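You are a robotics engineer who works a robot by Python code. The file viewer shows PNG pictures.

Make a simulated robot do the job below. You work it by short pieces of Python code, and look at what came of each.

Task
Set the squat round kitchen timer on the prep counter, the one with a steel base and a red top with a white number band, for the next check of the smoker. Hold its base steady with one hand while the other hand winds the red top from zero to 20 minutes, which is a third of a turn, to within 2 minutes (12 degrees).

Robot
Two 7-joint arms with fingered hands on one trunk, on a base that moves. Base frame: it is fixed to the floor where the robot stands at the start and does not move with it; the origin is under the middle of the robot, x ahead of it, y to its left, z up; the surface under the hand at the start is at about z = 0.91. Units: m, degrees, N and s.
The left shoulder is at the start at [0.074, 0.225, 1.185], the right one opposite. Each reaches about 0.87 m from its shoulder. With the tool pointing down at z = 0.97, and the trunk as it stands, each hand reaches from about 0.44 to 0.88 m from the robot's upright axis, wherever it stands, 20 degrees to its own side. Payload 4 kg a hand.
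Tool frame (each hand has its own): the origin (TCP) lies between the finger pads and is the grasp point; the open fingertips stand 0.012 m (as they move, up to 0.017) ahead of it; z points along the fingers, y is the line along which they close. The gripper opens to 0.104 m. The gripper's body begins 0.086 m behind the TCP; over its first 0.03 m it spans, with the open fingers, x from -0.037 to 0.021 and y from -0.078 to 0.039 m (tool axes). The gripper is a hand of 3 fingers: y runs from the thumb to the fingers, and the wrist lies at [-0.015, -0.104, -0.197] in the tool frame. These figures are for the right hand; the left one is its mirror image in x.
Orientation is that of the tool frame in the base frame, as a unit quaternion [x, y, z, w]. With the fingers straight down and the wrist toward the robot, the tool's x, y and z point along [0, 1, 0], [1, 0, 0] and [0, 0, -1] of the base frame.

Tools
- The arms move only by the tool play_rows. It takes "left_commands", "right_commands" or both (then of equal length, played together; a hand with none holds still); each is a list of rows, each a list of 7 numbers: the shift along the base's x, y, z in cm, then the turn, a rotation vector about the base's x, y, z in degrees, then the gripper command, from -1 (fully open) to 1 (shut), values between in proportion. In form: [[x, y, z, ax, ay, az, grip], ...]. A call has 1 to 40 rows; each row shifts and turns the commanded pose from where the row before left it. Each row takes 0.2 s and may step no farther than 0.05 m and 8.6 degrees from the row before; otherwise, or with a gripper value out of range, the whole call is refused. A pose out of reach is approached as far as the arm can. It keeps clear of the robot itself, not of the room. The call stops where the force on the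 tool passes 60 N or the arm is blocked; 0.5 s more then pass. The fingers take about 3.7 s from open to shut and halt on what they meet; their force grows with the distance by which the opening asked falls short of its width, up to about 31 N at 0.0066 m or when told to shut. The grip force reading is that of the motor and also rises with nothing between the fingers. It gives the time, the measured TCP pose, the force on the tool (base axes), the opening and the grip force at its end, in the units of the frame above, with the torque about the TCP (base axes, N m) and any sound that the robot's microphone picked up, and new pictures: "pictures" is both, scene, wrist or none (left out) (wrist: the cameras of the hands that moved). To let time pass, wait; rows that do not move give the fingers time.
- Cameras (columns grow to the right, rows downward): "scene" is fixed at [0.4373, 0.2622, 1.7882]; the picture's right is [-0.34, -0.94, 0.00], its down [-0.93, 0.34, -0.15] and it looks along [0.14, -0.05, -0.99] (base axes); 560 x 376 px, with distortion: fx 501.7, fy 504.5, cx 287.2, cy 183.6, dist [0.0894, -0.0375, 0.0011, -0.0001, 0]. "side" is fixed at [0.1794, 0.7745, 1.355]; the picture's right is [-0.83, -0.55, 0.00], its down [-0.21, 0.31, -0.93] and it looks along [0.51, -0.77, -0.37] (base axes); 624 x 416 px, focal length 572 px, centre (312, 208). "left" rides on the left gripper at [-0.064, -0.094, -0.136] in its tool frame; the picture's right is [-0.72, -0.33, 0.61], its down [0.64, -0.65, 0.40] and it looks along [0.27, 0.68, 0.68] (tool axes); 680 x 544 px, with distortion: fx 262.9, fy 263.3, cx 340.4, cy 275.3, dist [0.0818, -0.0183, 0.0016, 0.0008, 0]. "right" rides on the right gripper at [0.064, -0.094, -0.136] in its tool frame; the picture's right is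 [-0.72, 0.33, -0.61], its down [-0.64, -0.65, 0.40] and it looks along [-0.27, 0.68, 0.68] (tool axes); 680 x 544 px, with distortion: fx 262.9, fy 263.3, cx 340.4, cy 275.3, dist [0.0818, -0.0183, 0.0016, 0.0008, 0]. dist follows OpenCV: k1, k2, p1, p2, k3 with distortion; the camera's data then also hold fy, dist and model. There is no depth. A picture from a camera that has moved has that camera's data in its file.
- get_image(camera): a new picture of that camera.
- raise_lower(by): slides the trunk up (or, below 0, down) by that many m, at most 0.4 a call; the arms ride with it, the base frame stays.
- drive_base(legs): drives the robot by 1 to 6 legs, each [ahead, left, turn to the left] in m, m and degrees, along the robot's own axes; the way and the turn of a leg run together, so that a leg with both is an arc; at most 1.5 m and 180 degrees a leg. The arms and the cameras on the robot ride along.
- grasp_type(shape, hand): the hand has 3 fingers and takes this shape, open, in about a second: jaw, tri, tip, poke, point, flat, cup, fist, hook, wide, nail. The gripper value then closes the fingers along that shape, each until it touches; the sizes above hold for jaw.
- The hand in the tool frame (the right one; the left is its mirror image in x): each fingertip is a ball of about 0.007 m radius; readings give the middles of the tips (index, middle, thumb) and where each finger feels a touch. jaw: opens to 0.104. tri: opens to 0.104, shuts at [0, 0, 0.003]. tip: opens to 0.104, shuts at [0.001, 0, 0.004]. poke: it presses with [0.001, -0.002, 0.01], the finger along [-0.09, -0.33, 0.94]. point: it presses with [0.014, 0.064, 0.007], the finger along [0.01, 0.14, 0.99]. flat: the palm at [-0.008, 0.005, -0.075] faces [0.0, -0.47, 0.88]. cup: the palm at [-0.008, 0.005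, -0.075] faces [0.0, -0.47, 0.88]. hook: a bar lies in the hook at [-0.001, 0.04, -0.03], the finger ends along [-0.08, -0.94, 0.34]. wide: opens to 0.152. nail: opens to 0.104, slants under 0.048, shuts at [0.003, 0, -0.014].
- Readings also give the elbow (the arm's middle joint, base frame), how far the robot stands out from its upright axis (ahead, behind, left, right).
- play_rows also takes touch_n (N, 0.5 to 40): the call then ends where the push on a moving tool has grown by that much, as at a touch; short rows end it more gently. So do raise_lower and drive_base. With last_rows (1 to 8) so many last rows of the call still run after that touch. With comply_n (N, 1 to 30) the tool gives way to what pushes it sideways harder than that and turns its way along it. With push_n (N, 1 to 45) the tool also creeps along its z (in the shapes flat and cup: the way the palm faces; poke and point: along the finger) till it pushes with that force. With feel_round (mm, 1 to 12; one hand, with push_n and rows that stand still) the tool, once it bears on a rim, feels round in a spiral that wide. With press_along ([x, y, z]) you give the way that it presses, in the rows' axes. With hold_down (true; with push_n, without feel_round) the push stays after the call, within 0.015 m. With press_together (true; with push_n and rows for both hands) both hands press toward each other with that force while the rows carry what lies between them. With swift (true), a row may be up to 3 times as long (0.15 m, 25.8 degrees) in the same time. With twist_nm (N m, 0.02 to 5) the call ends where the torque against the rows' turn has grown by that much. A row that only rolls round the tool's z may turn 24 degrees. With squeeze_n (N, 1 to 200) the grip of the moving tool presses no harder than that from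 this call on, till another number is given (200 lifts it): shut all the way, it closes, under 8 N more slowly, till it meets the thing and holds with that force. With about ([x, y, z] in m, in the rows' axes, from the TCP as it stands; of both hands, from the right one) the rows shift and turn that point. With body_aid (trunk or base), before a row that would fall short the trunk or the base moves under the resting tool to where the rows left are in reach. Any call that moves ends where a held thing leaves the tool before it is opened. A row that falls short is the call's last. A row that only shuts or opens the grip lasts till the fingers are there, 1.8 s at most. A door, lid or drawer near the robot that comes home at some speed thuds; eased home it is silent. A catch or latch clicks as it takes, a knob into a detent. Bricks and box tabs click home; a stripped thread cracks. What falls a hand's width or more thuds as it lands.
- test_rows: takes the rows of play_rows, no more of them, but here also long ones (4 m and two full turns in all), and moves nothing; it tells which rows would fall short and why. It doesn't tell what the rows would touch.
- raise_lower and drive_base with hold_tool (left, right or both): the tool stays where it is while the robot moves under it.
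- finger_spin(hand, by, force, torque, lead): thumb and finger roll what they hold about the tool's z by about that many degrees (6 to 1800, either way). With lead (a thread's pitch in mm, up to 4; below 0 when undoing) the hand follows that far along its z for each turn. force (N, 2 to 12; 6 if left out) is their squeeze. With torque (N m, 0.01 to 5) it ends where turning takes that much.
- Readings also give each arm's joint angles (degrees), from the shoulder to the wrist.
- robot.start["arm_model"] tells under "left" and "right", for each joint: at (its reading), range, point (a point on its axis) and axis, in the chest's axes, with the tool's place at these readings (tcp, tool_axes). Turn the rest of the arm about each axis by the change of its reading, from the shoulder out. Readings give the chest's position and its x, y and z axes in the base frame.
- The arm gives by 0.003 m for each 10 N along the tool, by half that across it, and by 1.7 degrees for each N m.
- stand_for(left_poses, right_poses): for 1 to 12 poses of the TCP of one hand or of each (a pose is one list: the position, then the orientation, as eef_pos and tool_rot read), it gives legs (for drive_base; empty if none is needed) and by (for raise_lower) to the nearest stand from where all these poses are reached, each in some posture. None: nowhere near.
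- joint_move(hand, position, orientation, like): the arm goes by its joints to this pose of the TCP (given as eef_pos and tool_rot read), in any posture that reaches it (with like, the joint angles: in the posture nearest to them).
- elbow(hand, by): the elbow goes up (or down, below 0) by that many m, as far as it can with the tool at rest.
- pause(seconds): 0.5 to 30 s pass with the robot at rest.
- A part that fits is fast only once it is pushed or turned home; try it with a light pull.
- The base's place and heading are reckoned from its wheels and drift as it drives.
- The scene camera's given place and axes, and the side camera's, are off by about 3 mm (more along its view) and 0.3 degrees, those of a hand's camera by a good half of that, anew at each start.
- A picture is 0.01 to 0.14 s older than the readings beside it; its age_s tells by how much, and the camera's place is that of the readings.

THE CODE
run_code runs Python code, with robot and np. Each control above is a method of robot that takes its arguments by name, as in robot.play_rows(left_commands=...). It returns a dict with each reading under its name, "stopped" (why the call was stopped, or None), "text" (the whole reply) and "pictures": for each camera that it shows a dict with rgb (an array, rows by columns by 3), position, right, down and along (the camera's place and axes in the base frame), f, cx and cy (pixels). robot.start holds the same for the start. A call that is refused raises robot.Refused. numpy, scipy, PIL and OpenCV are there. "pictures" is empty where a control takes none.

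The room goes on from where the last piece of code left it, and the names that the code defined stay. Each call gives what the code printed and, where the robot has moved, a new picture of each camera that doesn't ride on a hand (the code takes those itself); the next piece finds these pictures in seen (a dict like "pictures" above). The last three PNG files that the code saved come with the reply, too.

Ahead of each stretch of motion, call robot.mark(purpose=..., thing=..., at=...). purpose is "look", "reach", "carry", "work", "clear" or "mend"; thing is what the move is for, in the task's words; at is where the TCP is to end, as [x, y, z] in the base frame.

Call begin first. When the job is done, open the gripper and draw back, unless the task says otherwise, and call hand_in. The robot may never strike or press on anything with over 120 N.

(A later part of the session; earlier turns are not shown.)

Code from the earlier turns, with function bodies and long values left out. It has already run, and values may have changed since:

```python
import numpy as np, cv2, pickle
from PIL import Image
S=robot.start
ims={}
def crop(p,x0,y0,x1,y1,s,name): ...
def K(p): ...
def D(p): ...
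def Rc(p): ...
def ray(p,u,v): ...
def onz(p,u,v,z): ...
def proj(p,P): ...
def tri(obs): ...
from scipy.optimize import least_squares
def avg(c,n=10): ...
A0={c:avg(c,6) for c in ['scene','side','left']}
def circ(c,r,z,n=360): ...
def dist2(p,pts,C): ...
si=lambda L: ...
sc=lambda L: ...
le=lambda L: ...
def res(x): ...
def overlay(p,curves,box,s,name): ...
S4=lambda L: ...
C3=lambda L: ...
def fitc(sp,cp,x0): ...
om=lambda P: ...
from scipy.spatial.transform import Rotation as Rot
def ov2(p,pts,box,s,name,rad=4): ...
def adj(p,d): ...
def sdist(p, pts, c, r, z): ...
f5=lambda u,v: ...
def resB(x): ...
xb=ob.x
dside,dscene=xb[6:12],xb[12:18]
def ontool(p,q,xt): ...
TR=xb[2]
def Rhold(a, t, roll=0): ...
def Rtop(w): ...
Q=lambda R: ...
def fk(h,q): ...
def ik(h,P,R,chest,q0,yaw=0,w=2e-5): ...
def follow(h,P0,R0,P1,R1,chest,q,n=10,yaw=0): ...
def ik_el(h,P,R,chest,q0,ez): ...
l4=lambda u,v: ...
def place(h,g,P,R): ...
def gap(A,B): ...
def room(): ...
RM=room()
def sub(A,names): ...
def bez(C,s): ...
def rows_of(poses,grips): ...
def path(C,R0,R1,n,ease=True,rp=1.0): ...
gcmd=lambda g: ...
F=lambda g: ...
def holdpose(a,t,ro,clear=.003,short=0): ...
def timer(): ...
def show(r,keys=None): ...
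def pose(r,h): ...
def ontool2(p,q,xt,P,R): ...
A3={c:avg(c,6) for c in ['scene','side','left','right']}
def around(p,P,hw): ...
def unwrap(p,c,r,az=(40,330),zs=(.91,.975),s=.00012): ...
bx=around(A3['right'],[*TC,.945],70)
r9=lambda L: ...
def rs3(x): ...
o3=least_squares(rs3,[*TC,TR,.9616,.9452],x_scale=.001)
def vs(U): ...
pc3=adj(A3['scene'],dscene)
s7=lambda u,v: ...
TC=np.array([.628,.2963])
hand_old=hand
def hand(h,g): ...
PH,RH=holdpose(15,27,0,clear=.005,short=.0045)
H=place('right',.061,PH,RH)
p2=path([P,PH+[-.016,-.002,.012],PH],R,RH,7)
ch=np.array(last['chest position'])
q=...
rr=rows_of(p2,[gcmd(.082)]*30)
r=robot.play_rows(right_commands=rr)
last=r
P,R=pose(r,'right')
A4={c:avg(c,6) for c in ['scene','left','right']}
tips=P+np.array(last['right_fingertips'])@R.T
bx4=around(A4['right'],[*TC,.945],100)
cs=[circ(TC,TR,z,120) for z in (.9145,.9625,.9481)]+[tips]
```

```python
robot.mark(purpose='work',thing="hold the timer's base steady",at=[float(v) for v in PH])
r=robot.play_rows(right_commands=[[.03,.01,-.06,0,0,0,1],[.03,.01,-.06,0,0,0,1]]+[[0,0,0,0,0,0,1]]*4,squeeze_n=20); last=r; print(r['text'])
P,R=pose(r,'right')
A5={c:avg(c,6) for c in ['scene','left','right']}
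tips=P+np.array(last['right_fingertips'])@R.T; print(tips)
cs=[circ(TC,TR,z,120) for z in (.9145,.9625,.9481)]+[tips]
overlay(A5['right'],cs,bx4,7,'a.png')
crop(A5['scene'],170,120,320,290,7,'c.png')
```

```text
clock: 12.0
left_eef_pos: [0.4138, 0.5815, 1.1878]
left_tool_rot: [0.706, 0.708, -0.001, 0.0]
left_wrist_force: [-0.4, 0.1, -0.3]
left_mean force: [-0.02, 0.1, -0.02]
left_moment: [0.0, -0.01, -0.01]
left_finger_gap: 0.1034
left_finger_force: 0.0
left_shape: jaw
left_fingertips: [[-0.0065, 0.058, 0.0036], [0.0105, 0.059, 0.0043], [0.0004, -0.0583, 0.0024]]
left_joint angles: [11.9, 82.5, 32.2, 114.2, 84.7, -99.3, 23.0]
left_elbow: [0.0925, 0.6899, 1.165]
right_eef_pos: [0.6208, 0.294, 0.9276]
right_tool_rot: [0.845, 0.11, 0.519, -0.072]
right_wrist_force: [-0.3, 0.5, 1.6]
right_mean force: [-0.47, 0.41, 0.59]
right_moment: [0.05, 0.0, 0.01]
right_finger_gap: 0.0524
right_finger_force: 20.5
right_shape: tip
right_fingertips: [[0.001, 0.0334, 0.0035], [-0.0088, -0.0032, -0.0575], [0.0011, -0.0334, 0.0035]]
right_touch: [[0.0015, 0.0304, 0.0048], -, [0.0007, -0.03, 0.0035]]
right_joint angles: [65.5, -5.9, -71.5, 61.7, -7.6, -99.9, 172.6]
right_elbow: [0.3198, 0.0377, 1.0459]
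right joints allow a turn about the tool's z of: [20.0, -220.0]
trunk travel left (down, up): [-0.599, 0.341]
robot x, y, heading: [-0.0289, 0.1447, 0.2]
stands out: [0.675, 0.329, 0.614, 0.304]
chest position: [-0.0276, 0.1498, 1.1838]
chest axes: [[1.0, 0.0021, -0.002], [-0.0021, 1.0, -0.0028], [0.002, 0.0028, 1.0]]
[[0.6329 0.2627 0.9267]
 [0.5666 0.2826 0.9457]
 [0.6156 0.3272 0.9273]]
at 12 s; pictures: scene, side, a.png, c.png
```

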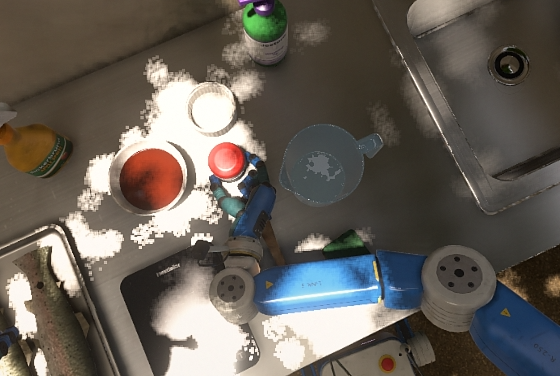

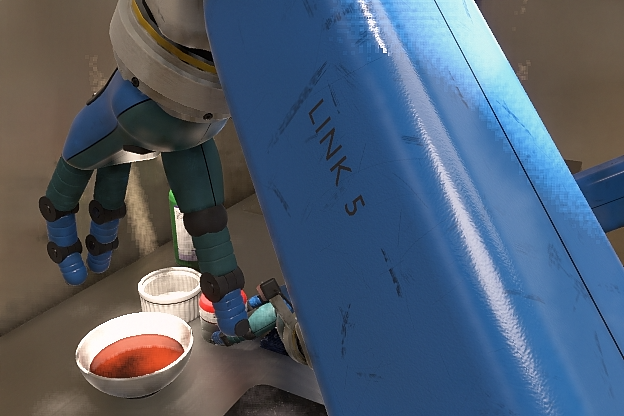

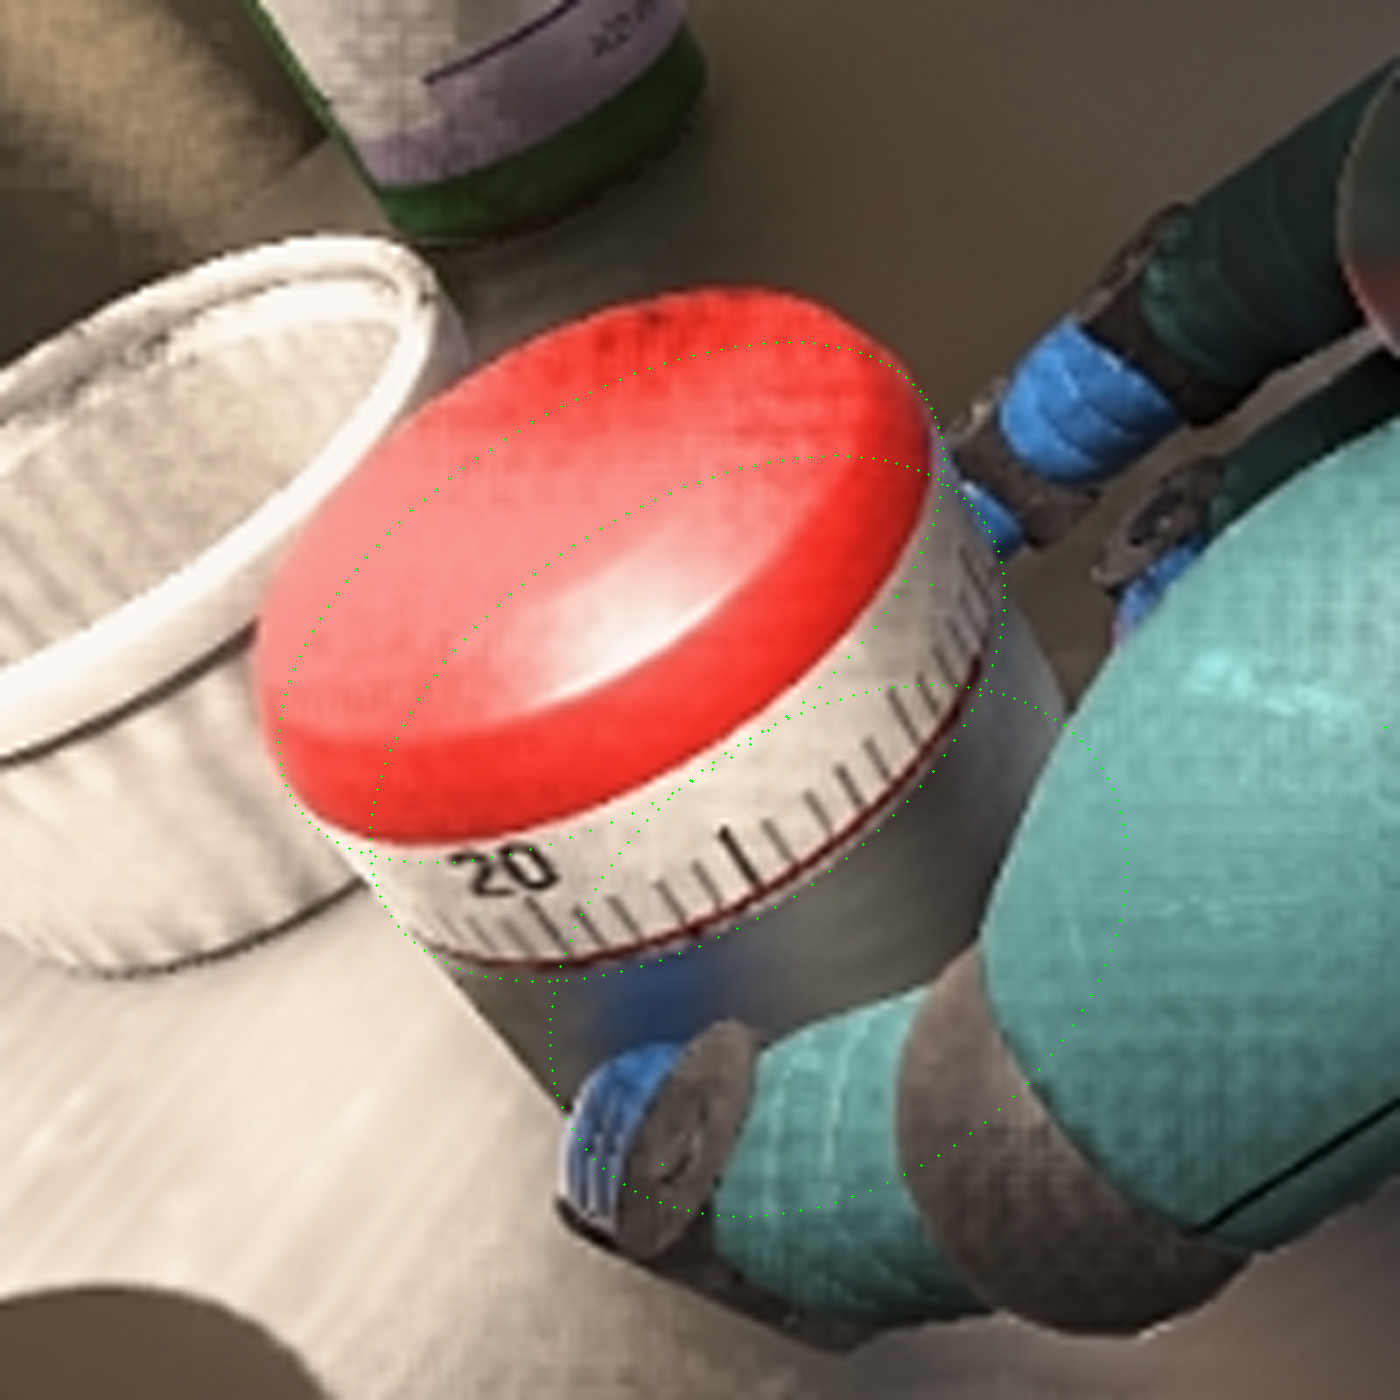

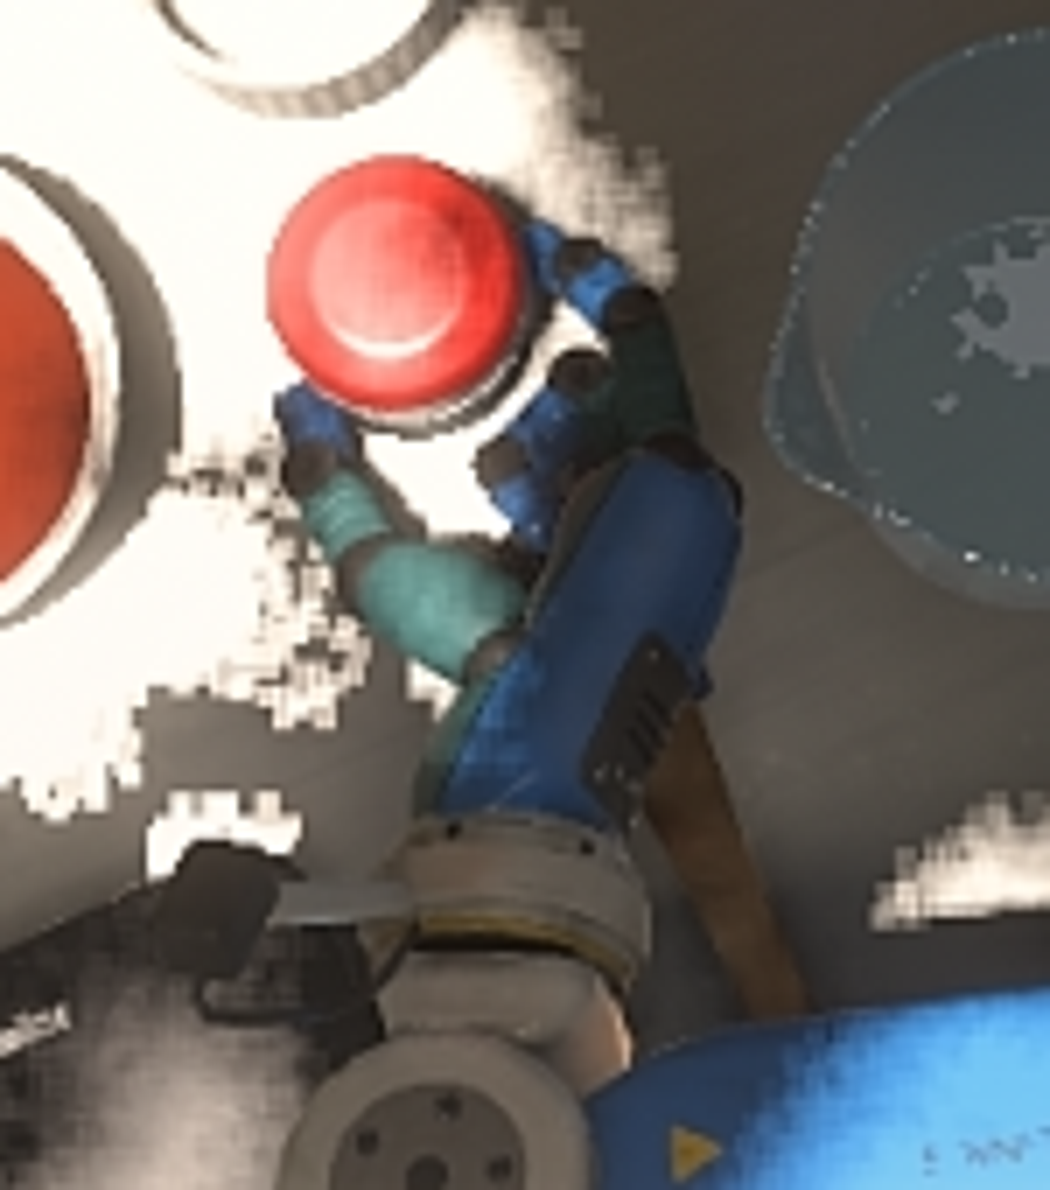

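```python
r7=lambda L:[np.array([bx4[0]+u/7-.5,bx4[1]+v/7-.5]) for u,v in L]
def edgefit(p,c0,z0,az=(95,205),r=None):
    # red / white edge of the band, found along image of vertical lines
    r=r or TR; pts=[]; im=p['rgb'].astype(np.float32); red=(im[...,0]-im[...,1])/(im[...,0]+im[...,1]+1)
    for a in np.radians(np.arange(az[0],az[1],4)):
        Z=np.linspace(z0+.005,z0-.005,101); q=proj(p,np.c_[np.full(101,c0[0]+r*np.cos(a)),np.full(101,c0[1]+r*np.sin(a)),Z]).astype(np.float32)
        v=cv2.remap(red,q[:,0:1],q[:,1:2],cv2.INTER_LINEAR)[:,0]
        if v[0]<.3 or v[-1]>.15 or v[-1]<-.02: continue
        i=np.argmax(v<0.65*v[-20:].mean()+.35*v[:20].mean()); pts.append(q[i])
    o=least_squares(lambda x:sdist(p,pts,x[:2],r,x[2]),[*c0,z0],x_scale=.001,loss='soft_l1',f_scale=.3); return o.x,np.std(o.fun),len(pts)
print(edgefit(A4['right'],TC,.9625),edgefit(A5['right'],TC,.9625),edgefit(A3['right'],TC,.9625))
def redc(p):
    im=p['rgb'].astype(float)[135:185,200:252]; m=(im[...,0]-im[...,1]>50); ys,xs=np.nonzero(cv2.morphologyEx(m.astype(np.uint8),cv2.MORPH_CLOSE,np.ones((7,7)))); return onz(adj(p,dscene),xs.mean()+200,ys.mean()+135,.964)
print(redc(A0['scene']),redc(A4['scene']),redc(A5['scene']))
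PHa,RHa=pose(last,'right'); pc5=adj(A5['scene'],dscene); pc5['position']=pc5['position']+[-.0025,-.0007,0]
for n,q in[('mPIP',s7(582,380)),('mDIP',s7(503,463)),('iDIP',s7(580,260)),('iPIP',s7(635,305)),('tIP',s7(315,465)),('tMCP',s7(368,568)),('tCMC',s7(495,655))]:
    print(n,ontool2(pc5,q,{'m':-.01,'i':.003,'t':.004}[n[0]],PHa,RHa))
H=place('right',.054,PHa,RHa)
for w0 in (206,212,218):
    print('    ',w0,F(min(gap(H,place('left',.055,[*TC,.963],Rtop(w))) for w in np.arange(w0,w0-125,-4))),F(gap(H,place('left',.074,[*TC,.963],Rtop(w0)))),F(gap(H,place('left',.072,[*TC,.963],Rtop(w0-123)))))
W0=213
P0,R0=pose(last,'left'); PT=np.array([*TC,1.005])
pl=path([P0,[.56,.42,1.2],[.63,.30,1.13],PT],R0,Rtop(W0),15)
q=np.array(last['left_joint angles']); ch=np.array(last['chest position'])
for P_,R_ in pl:
    q,e,pts=ik('left',P_,R_,ch,q); Hh=place('left',.08,P_,R_)
    print(P_.round(3),q.round(0),round(e,4),pts[3].round(3),pts[5].round(3),F(gap(Hh,RM)),F(gap(Hh,H)))
lr=rows_of(pl,[gcmd(.075)]*30); print(max(np.linalg.norm(x[:3]) for x in lr))
print(robot.test_rows(left_commands=lr+[[0,0,-4.2,0,0,0,lr[0][6]]]+[[0,0,0,0,0,-21,lr[0][6]]]*6)['text'])
```

```text
(array([0.6274, 0.2969, 0.9633]), np.float64(0.0963107089029076), 28) (array([0.629 , 0.2957, 0.9632]), np.float64(0.07454801152655594), 28) (array([0.6264, 0.2976, 0.9645]), np.float64(0.09074872225719738), 28)
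[0.6298 0.2972 0.964 ] [0.6299 0.2972 0.964 ] [0.6306 0.2969 0.964 ]
mPIP [-0.01    0.025  -0.0297]
mDIP [-0.01   -0.0026 -0.0371]
iDIP [ 0.003   0.0414 -0.0086]
iPIP [ 0.003   0.0455 -0.0298]
tIP [ 0.004  -0.0405 -0.0159]
tMCP [ 0.004  -0.0435 -0.0507]
tCMC [ 0.004  -0.0301 -0.092 ]
     206 (5.6, 'th', 'th') (9.7, 'mid', 'th') (2.7, 'idx', 'idx')
     212 (5.6, 'th', 'th') (7.2, 'idx', 'th') (4.3, 'idx', 'idx')
     218 (5.6, 'th', 'th') (4.9, 'idx', 'th') (6.5, 'idx', 'idx')
[0.414 0.582 1.188] [ 12.  82.  32. 114.  84. -99.  23.] 0.0 [0.094 0.69  1.166] [0.31  0.597 1.385] (251.2, 'idx', 'scale') (219.9, 'idx', 'cam')
[0.431 0.562 1.189] [ 17.  85.  24. 114.  84. -96.  27.] 0.0 [0.103 0.689 1.185] [0.326 0.575 1.386] (248.7, 'idx', 'scale') (203.8, 'idx', 'cam')
[0.452 0.539 1.189] [ 27.  87.  11. 114.  83. -94.  33.] 0.0 [0.124 0.684 1.199] [0.347 0.548 1.386] (244.1, 'idx', 'bowl') (185.2, 'idx', 'cam')
[0.475 0.511 1.188] [ 40.  83.  -1. 114.  78. -97.  38.] 0.0 [0.161 0.674 1.198] [0.37  0.517 1.385] (228.5, 'idx', 'bowl') (166.6, 'idx', 'cam')
[0.5   0.481 1.184] [  50.   77.  -10.  113.   72. -100.   44.] 0.0 [0.201 0.657 1.193] [0.394 0.483 1.382] (214.6, 'idx', 'bowl') (143.5, 'th', 'cam')
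[0.524 0.451 1.178] [  56.   71.  -17.  111.   67. -103.   48.] 0.0 [0.237 0.636 1.188] [0.418 0.448 1.375] (203.0, 'idx', 'bowl') (114.9, 'th', 'cam')
[0.547 0.421 1.168] [  61.   65.  -23.  109.   61. -105.   53.] 0.0 [0.267 0.613 1.184] [0.442 0.413 1.365] (192.5, 'mid', 'bowl') (90.9, 'th', 'cam')
[0.567 0.393 1.155] [  64.   60.  -28.  106.   57. -106.   57.] 0.0 [0.291 0.59  1.18 ] [0.463 0.38  1.353] (173.0, 'th', 'spout') (74.7, 'th', 'cam')
[0.585 0.367 1.14 ] [  67.   55.  -32.  103.   52. -106.   61.] 0.0 [0.31  0.568 1.175] [0.481 0.35  1.337] (138.8, 'th', 'spout') (67.8, 'th', 'cam')
[0.599 0.346 1.121] [  68.   51.  -36.  100.   49. -106.   64.] 0.0 [0.324 0.548 1.168] [0.497 0.323 1.319] (107.8, 'th', 'spout') (67.1, 'th', 'cam')
[0.611 0.328 1.101] [  68.   47.  -38.   98.   45. -106.   68.] 0.0 [0.333 0.532 1.16 ] [0.509 0.301 1.298] (81.1, 'th', 'spout') (71.8, 'th', 'cam')
[0.619 0.315 1.08 ] [  68.   44.  -41.   96.   43. -106.   71.] 0.0 [0.339 0.519 1.151] [0.518 0.283 1.277] (60.7, 'th', 'spout') (79.7, 'th', 'cam')
[0.624 0.306 1.058] [  67.   42.  -43.   94.   40. -105.   74.] 0.0 [0.343 0.509 1.141] [0.525 0.27  1.255] (47.3, 'th', 'spout') (66.7, 'th', 'palm')
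[0.627 0.3   1.038] [  66.   41.  -44.   93.   38. -105.   76.] 0.0 [0.344 0.502 1.132] [0.529 0.261 1.235] (40.3, 'th', 'spout') (50.9, 'th', 'palm')
[0.628 0.297 1.02 ] [  65.   39.  -45.   92.   37. -104.   78.] 0.0 [0.343 0.498 1.123] [0.531 0.255 1.217] (39.3, 'th', 'spout') (37.4, 'th', 'palm')
[0.628 0.296 1.005] [  64.   39.  -46.   92.   35. -104.   80.] 0.0 [0.342 0.496 1.116] [0.532 0.252 1.202] (39.3, 'th', 'spout') (26.0, 'th', 'idx')
3.942818036910917
every row is in reach
left fingertips at the last pose, as now bent (base frame): [[0.617, 0.238, 0.961], [0.634, 0.236, 0.96], [0.629, 0.355, 0.962]]
at 12 s; pictures: scene, side
```

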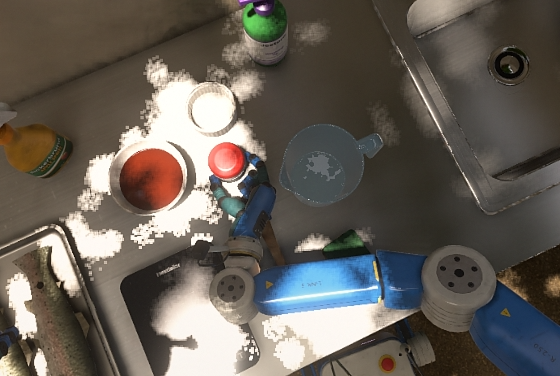

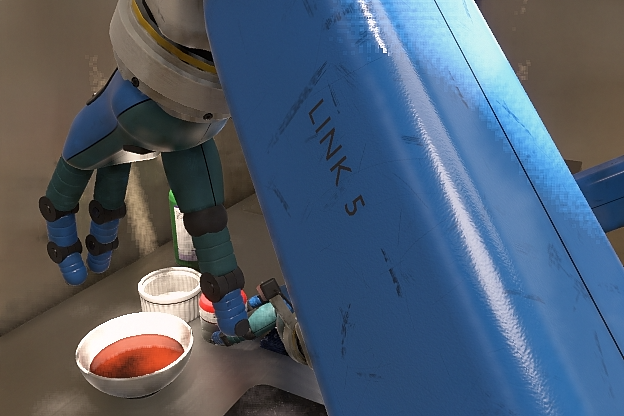

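```python
TC=np.array([.6287,.2960]); PT=np.array([*TC,1.005])
pl=path([P0,[.56,.42,1.2],[.63,.30,1.13],PT],R0,Rtop(W0),16)
lr=rows_of(pl,[gcmd(.075)]*30)
robot.mark(purpose='reach',thing="timer's red top",at=[float(TC[0]),float(TC[1]),.963])
r=robot.play_rows(left_commands=lr); last=r; print(r['text'])
P,R=pose(r,'left'); print(P-PT,np.degrees(Rot.from_matrix(R@Rtop(W0).T).as_rotvec()))
A6={c:avg(c,6) for c in ['left','right']}
tips=P+np.array(last['left_fingertips'])@R.T; print(tips)
print(edgefit(A6['right'],TC,.9625),edgefit(A6['left'],TC,.9625,az=(190,310)))
cs=[circ(TC,TR,z,120) for z in (.9632,.9488)]+[tips]
overlay(A6['right'],cs,(160,100,460,420),4,'a.png')
overlay(A6['left'],cs,around(A6['left'],[*TC,.96],100),7,'b.png')
```

```text
clock: 16.3
left_eef_pos: [0.6268, 0.2963, 1.0085]
left_tool_rot: [0.479, 0.878, -0.001, -0.002]
left_wrist_force: [-0.4, 0.0, 0.6]
left_moment: [-0.01, 0.01, 0.02]
left_finger_gap: 0.0762
left_finger_force: 0.1
left_shape: jaw
left_fingertips: [[-0.0055, 0.0438, 0.0039], [0.0105, 0.044, 0.0045], [-0.0003, -0.045, 0.0026]]
left_joint angles: [66.7, 41.2, -49.8, 93.4, 39.2, -103.2, 82.7]
left_elbow: [0.3437, 0.5025, 1.1334]
right_eef_pos: [0.621, 0.2937, 0.9275]
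right_tool_rot: [0.845, 0.11, 0.519, -0.072]
right_wrist_force: [0.2, -0.5, 0.7]
right_moment: [0.05, 0.03, 0.01]
right_finger_gap: 0.0523
right_finger_force: 20.0
right_shape: tip
right_fingertips: [[0.001, 0.0334, 0.0035], [-0.0088, -0.0032, -0.0575], [0.0011, -0.0334, 0.0035]]
right_touch: [[0.001, 0.031, 0.0047], -, [0.0002, -0.0303, 0.0051]]
right_joint angles: [65.6, -6.2, -71.6, 61.4, -7.7, -100.0, 172.6]
right_elbow: [0.3199, 0.0408, 1.0497]
left joints allow a turn about the tool's z of: [160.0, -90.0]
trunk travel left (down, up): [-0.599, 0.341]
robot x, y, heading: [-0.0289, 0.1447, 0.2]
stands out: [0.715, 0.329, 0.434, 0.304]
chest position: [-0.0253, 0.1489, 1.1839]
chest axes: [[1.0, 0.0021, -0.003], [-0.0021, 1.0, -0.0013], [0.003, 0.0013, 1.0]]
[-0.0019  0.0003  0.0035] [ 0.0087  0.256  -0.2301]
[[0.6666 0.3154 1.0044]
 [0.6581 0.3289 1.0039]
 [0.5891 0.2717 1.0061]]
(array([0.6291, 0.2953, 0.9635]), np.float64(0.0863582742485729), 28) (array([0.6305, 0.297 , 0.9589]), np.float64(0.11919905749763353), 19)
at 16 s; pictures: scene, side, a.png, b.png
```

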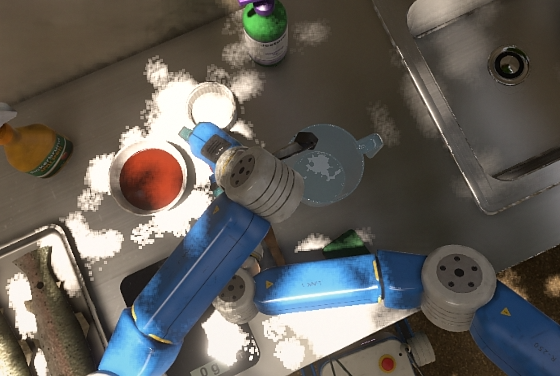

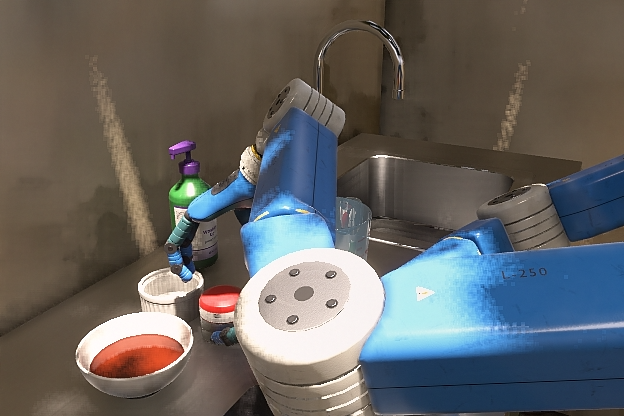

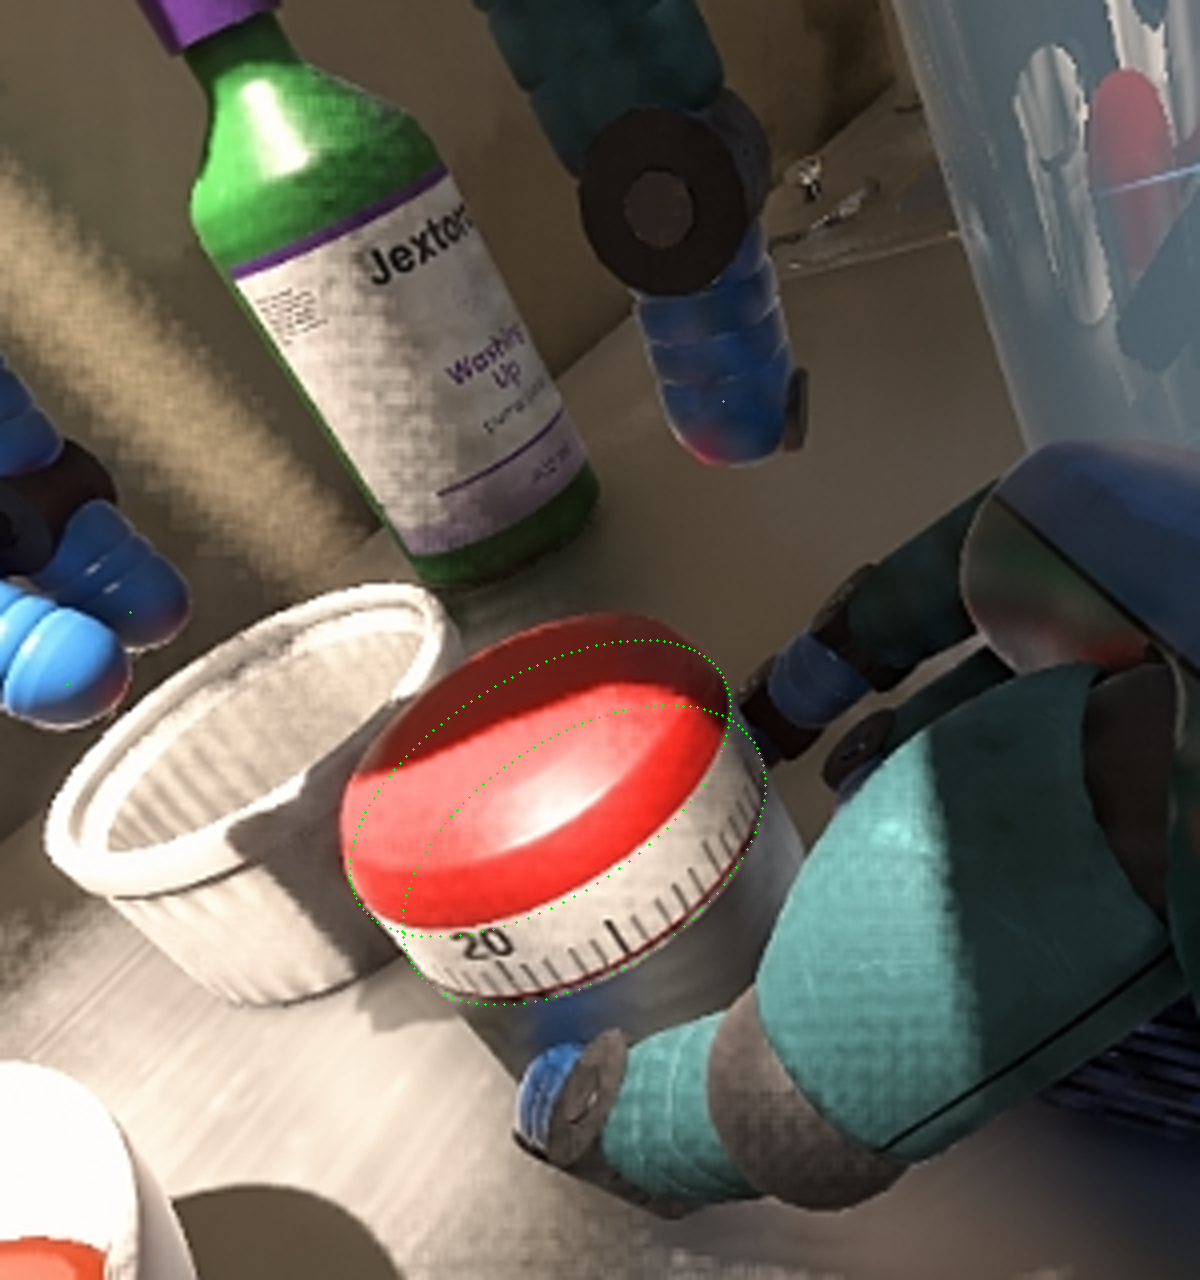

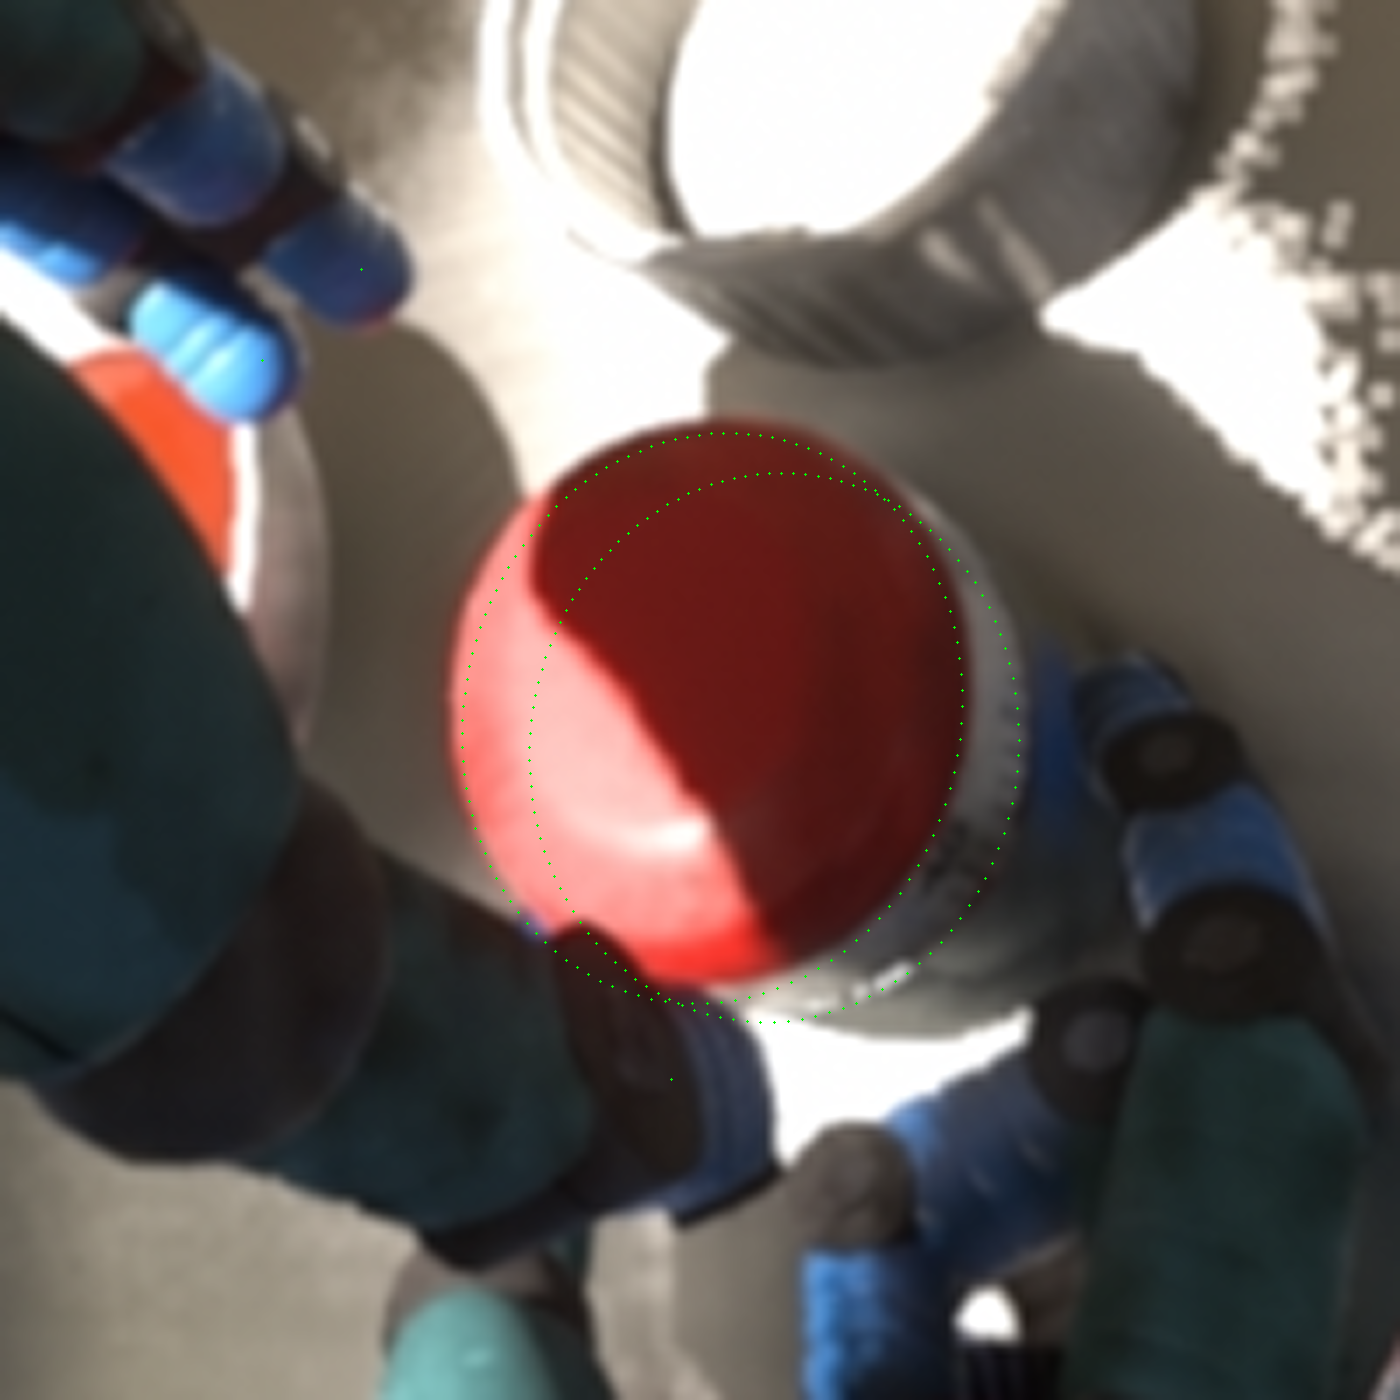

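```python
g=robot.get_image(camera='left'); print([k for k in g.keys()])
A6={c:avg(c,16) for c in ['left','right']}
def tool_from_cam(p,h):
    p0=ims[h]; P0_,R0_=pose(S,h); Rct=R0_.T@Rc(p0).T; tct=R0_.T@(p0['position']-P0_)
    R=Rc(p).T@Rct.T; R=Rot.from_matrix(R).as_matrix(); return p['position']-R@tct,R
print(tool_from_cam(A6['left'],'left')[0],tool_from_cam(A6['right'],'right')[0])
eL=edgefit(A6['left'],TC,.9625,az=(190,310)); eR=edgefit(A6['right'],TC,.9625); print(eL,eR)
u1=unwrap(A6['left'],eL[0][:2],TR,az=(60,350),zs=(.915,.97)); u2=unwrap(A6['right'],eR[0][:2],TR,az=(60,350),zs=(.915,.97))
br=lambda u,k:np.clip(u.astype(float)*k,0,255).astype(np.uint8)
Image.fromarray(vs([br(u1,3),u2])).save('a.png')
bl=around(A6['left'],[*TC,.96],100); p=dict(A6['left']); p['rgb']=br(p['rgb'],3); crop(p,bl[0]+50,bl[1]+50,bl[0]+170,bl[1]+170,10,'b.png')
```

```text
['stopped', 'text', 'taken', 'pictures']
[0.6254 0.2958 1.0088] [0.6213 0.2913 0.9281]
(array([0.6307, 0.2973, 0.9581]), np.float64(0.10669440500009557), 19) (array([0.6292, 0.2953, 0.9634]), np.float64(0.09369258108583015), 28)
at 16 s; pictures: a.png, b.png
```

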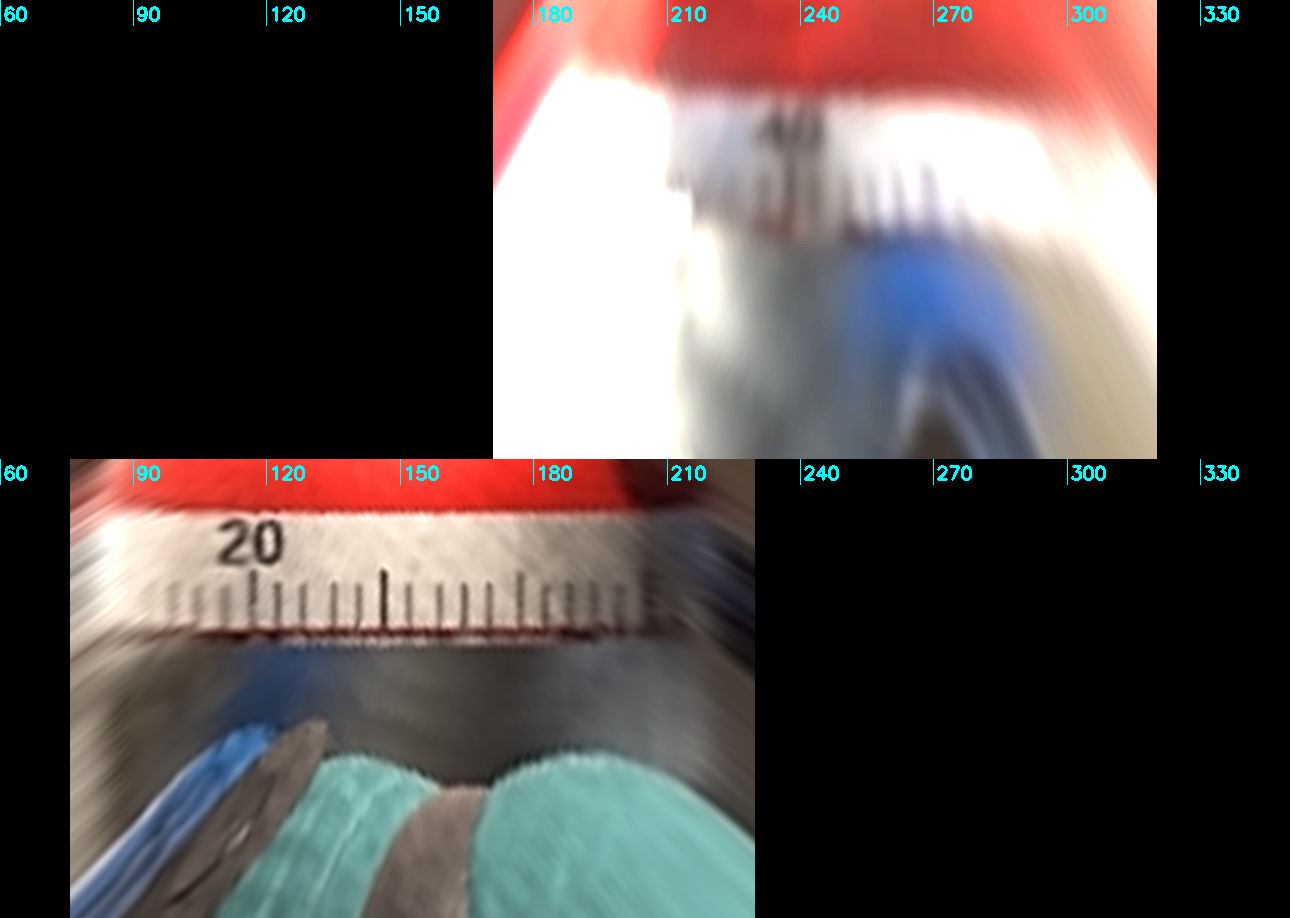

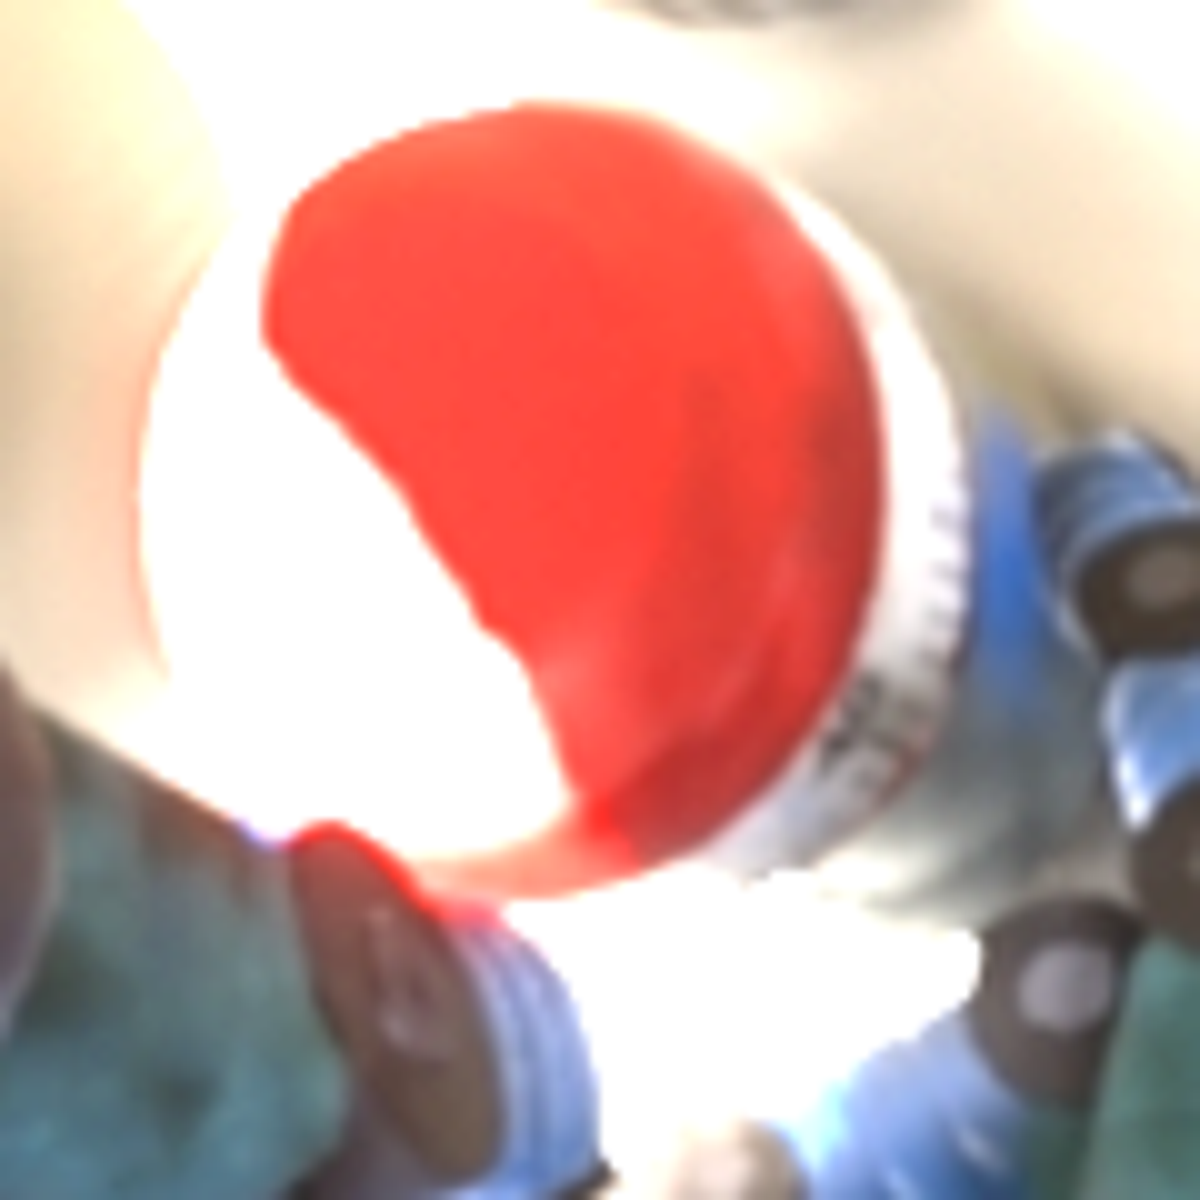

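```python
TC=np.array([.629,.2955])
P,R=pose(last,'left')
PG=np.r_[TC,.9635]-Rtop(W0)@[.0012,0,0]
pl=path([P,PG+[0,0,.025],PG],R,Rtop(W0),5)
robot.mark(purpose='reach',thing="timer's red top",at=[float(v) for v in PG])
r=robot.play_rows(left_commands=rows_of(pl,[gcmd(.075)]*9)); last=r; show(r,['eef','force','stop','elbow','touch','gap','sound'])
P,R=pose(r,'left'); print(P-PG,np.degrees(Rot.from_matrix(R@Rtop(W0).T).as_rotvec()))
A7={c:avg(c,6) for c in ['left','right']}
tips=P+np.array(last['left_fingertips'])@R.T; print(tips)
print(edgefit(A7['right'],TC,.9625),edgefit(A7['left'],TC,.9625,az=(190,310)))
cs=[circ(TC,TR,z,120) for z in (.9632,.9488)]+[tips]
overlay(A7['right'],cs,(180,160,440,420),5,'a.png')
p=dict(A7['left']); p['rgb']=br(p['rgb'],1.6)
overlay(p,cs,around(A7['left'],[*TC,.96],120),5,'b.png')
```

```text
stopped None
left_eef_pos [0.6283, 0.2939, 0.9622]
left_wrist_force [0.0, 0.6, 0.1]
left_finger_gap 0.0762
left_finger_force 0.0
left_elbow [0.3362, 0.5005, 1.1094]
right_eef_pos [0.621, 0.2937, 0.9275]
right_wrist_force [0.3, -0.9, 0.5]
right_finger_gap 0.0523
right_finger_force 20.0
right_touch [[0.0009, 0.0305, 0.0053], None, [0.0008, -0.0295, 0.0037]]
right_elbow [0.3199, 0.0408, 1.0497]
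[-0.0014 -0.0006 -0.0013] [-0.0547 -0.1007  0.026 ]
[[0.668  0.3132 0.9584]
 [0.6595 0.3267 0.9577]
 [0.5907 0.2691 0.9596]]
(array([0.6296, 0.2951, 0.963 ]), np.float64(0.10125683973209568), 28) (array([0.6317, 0.2967, 0.9581]), np.float64(0.09344101707703854), 17)
at 18 s; pictures: scene, side, a.png, b.png
```

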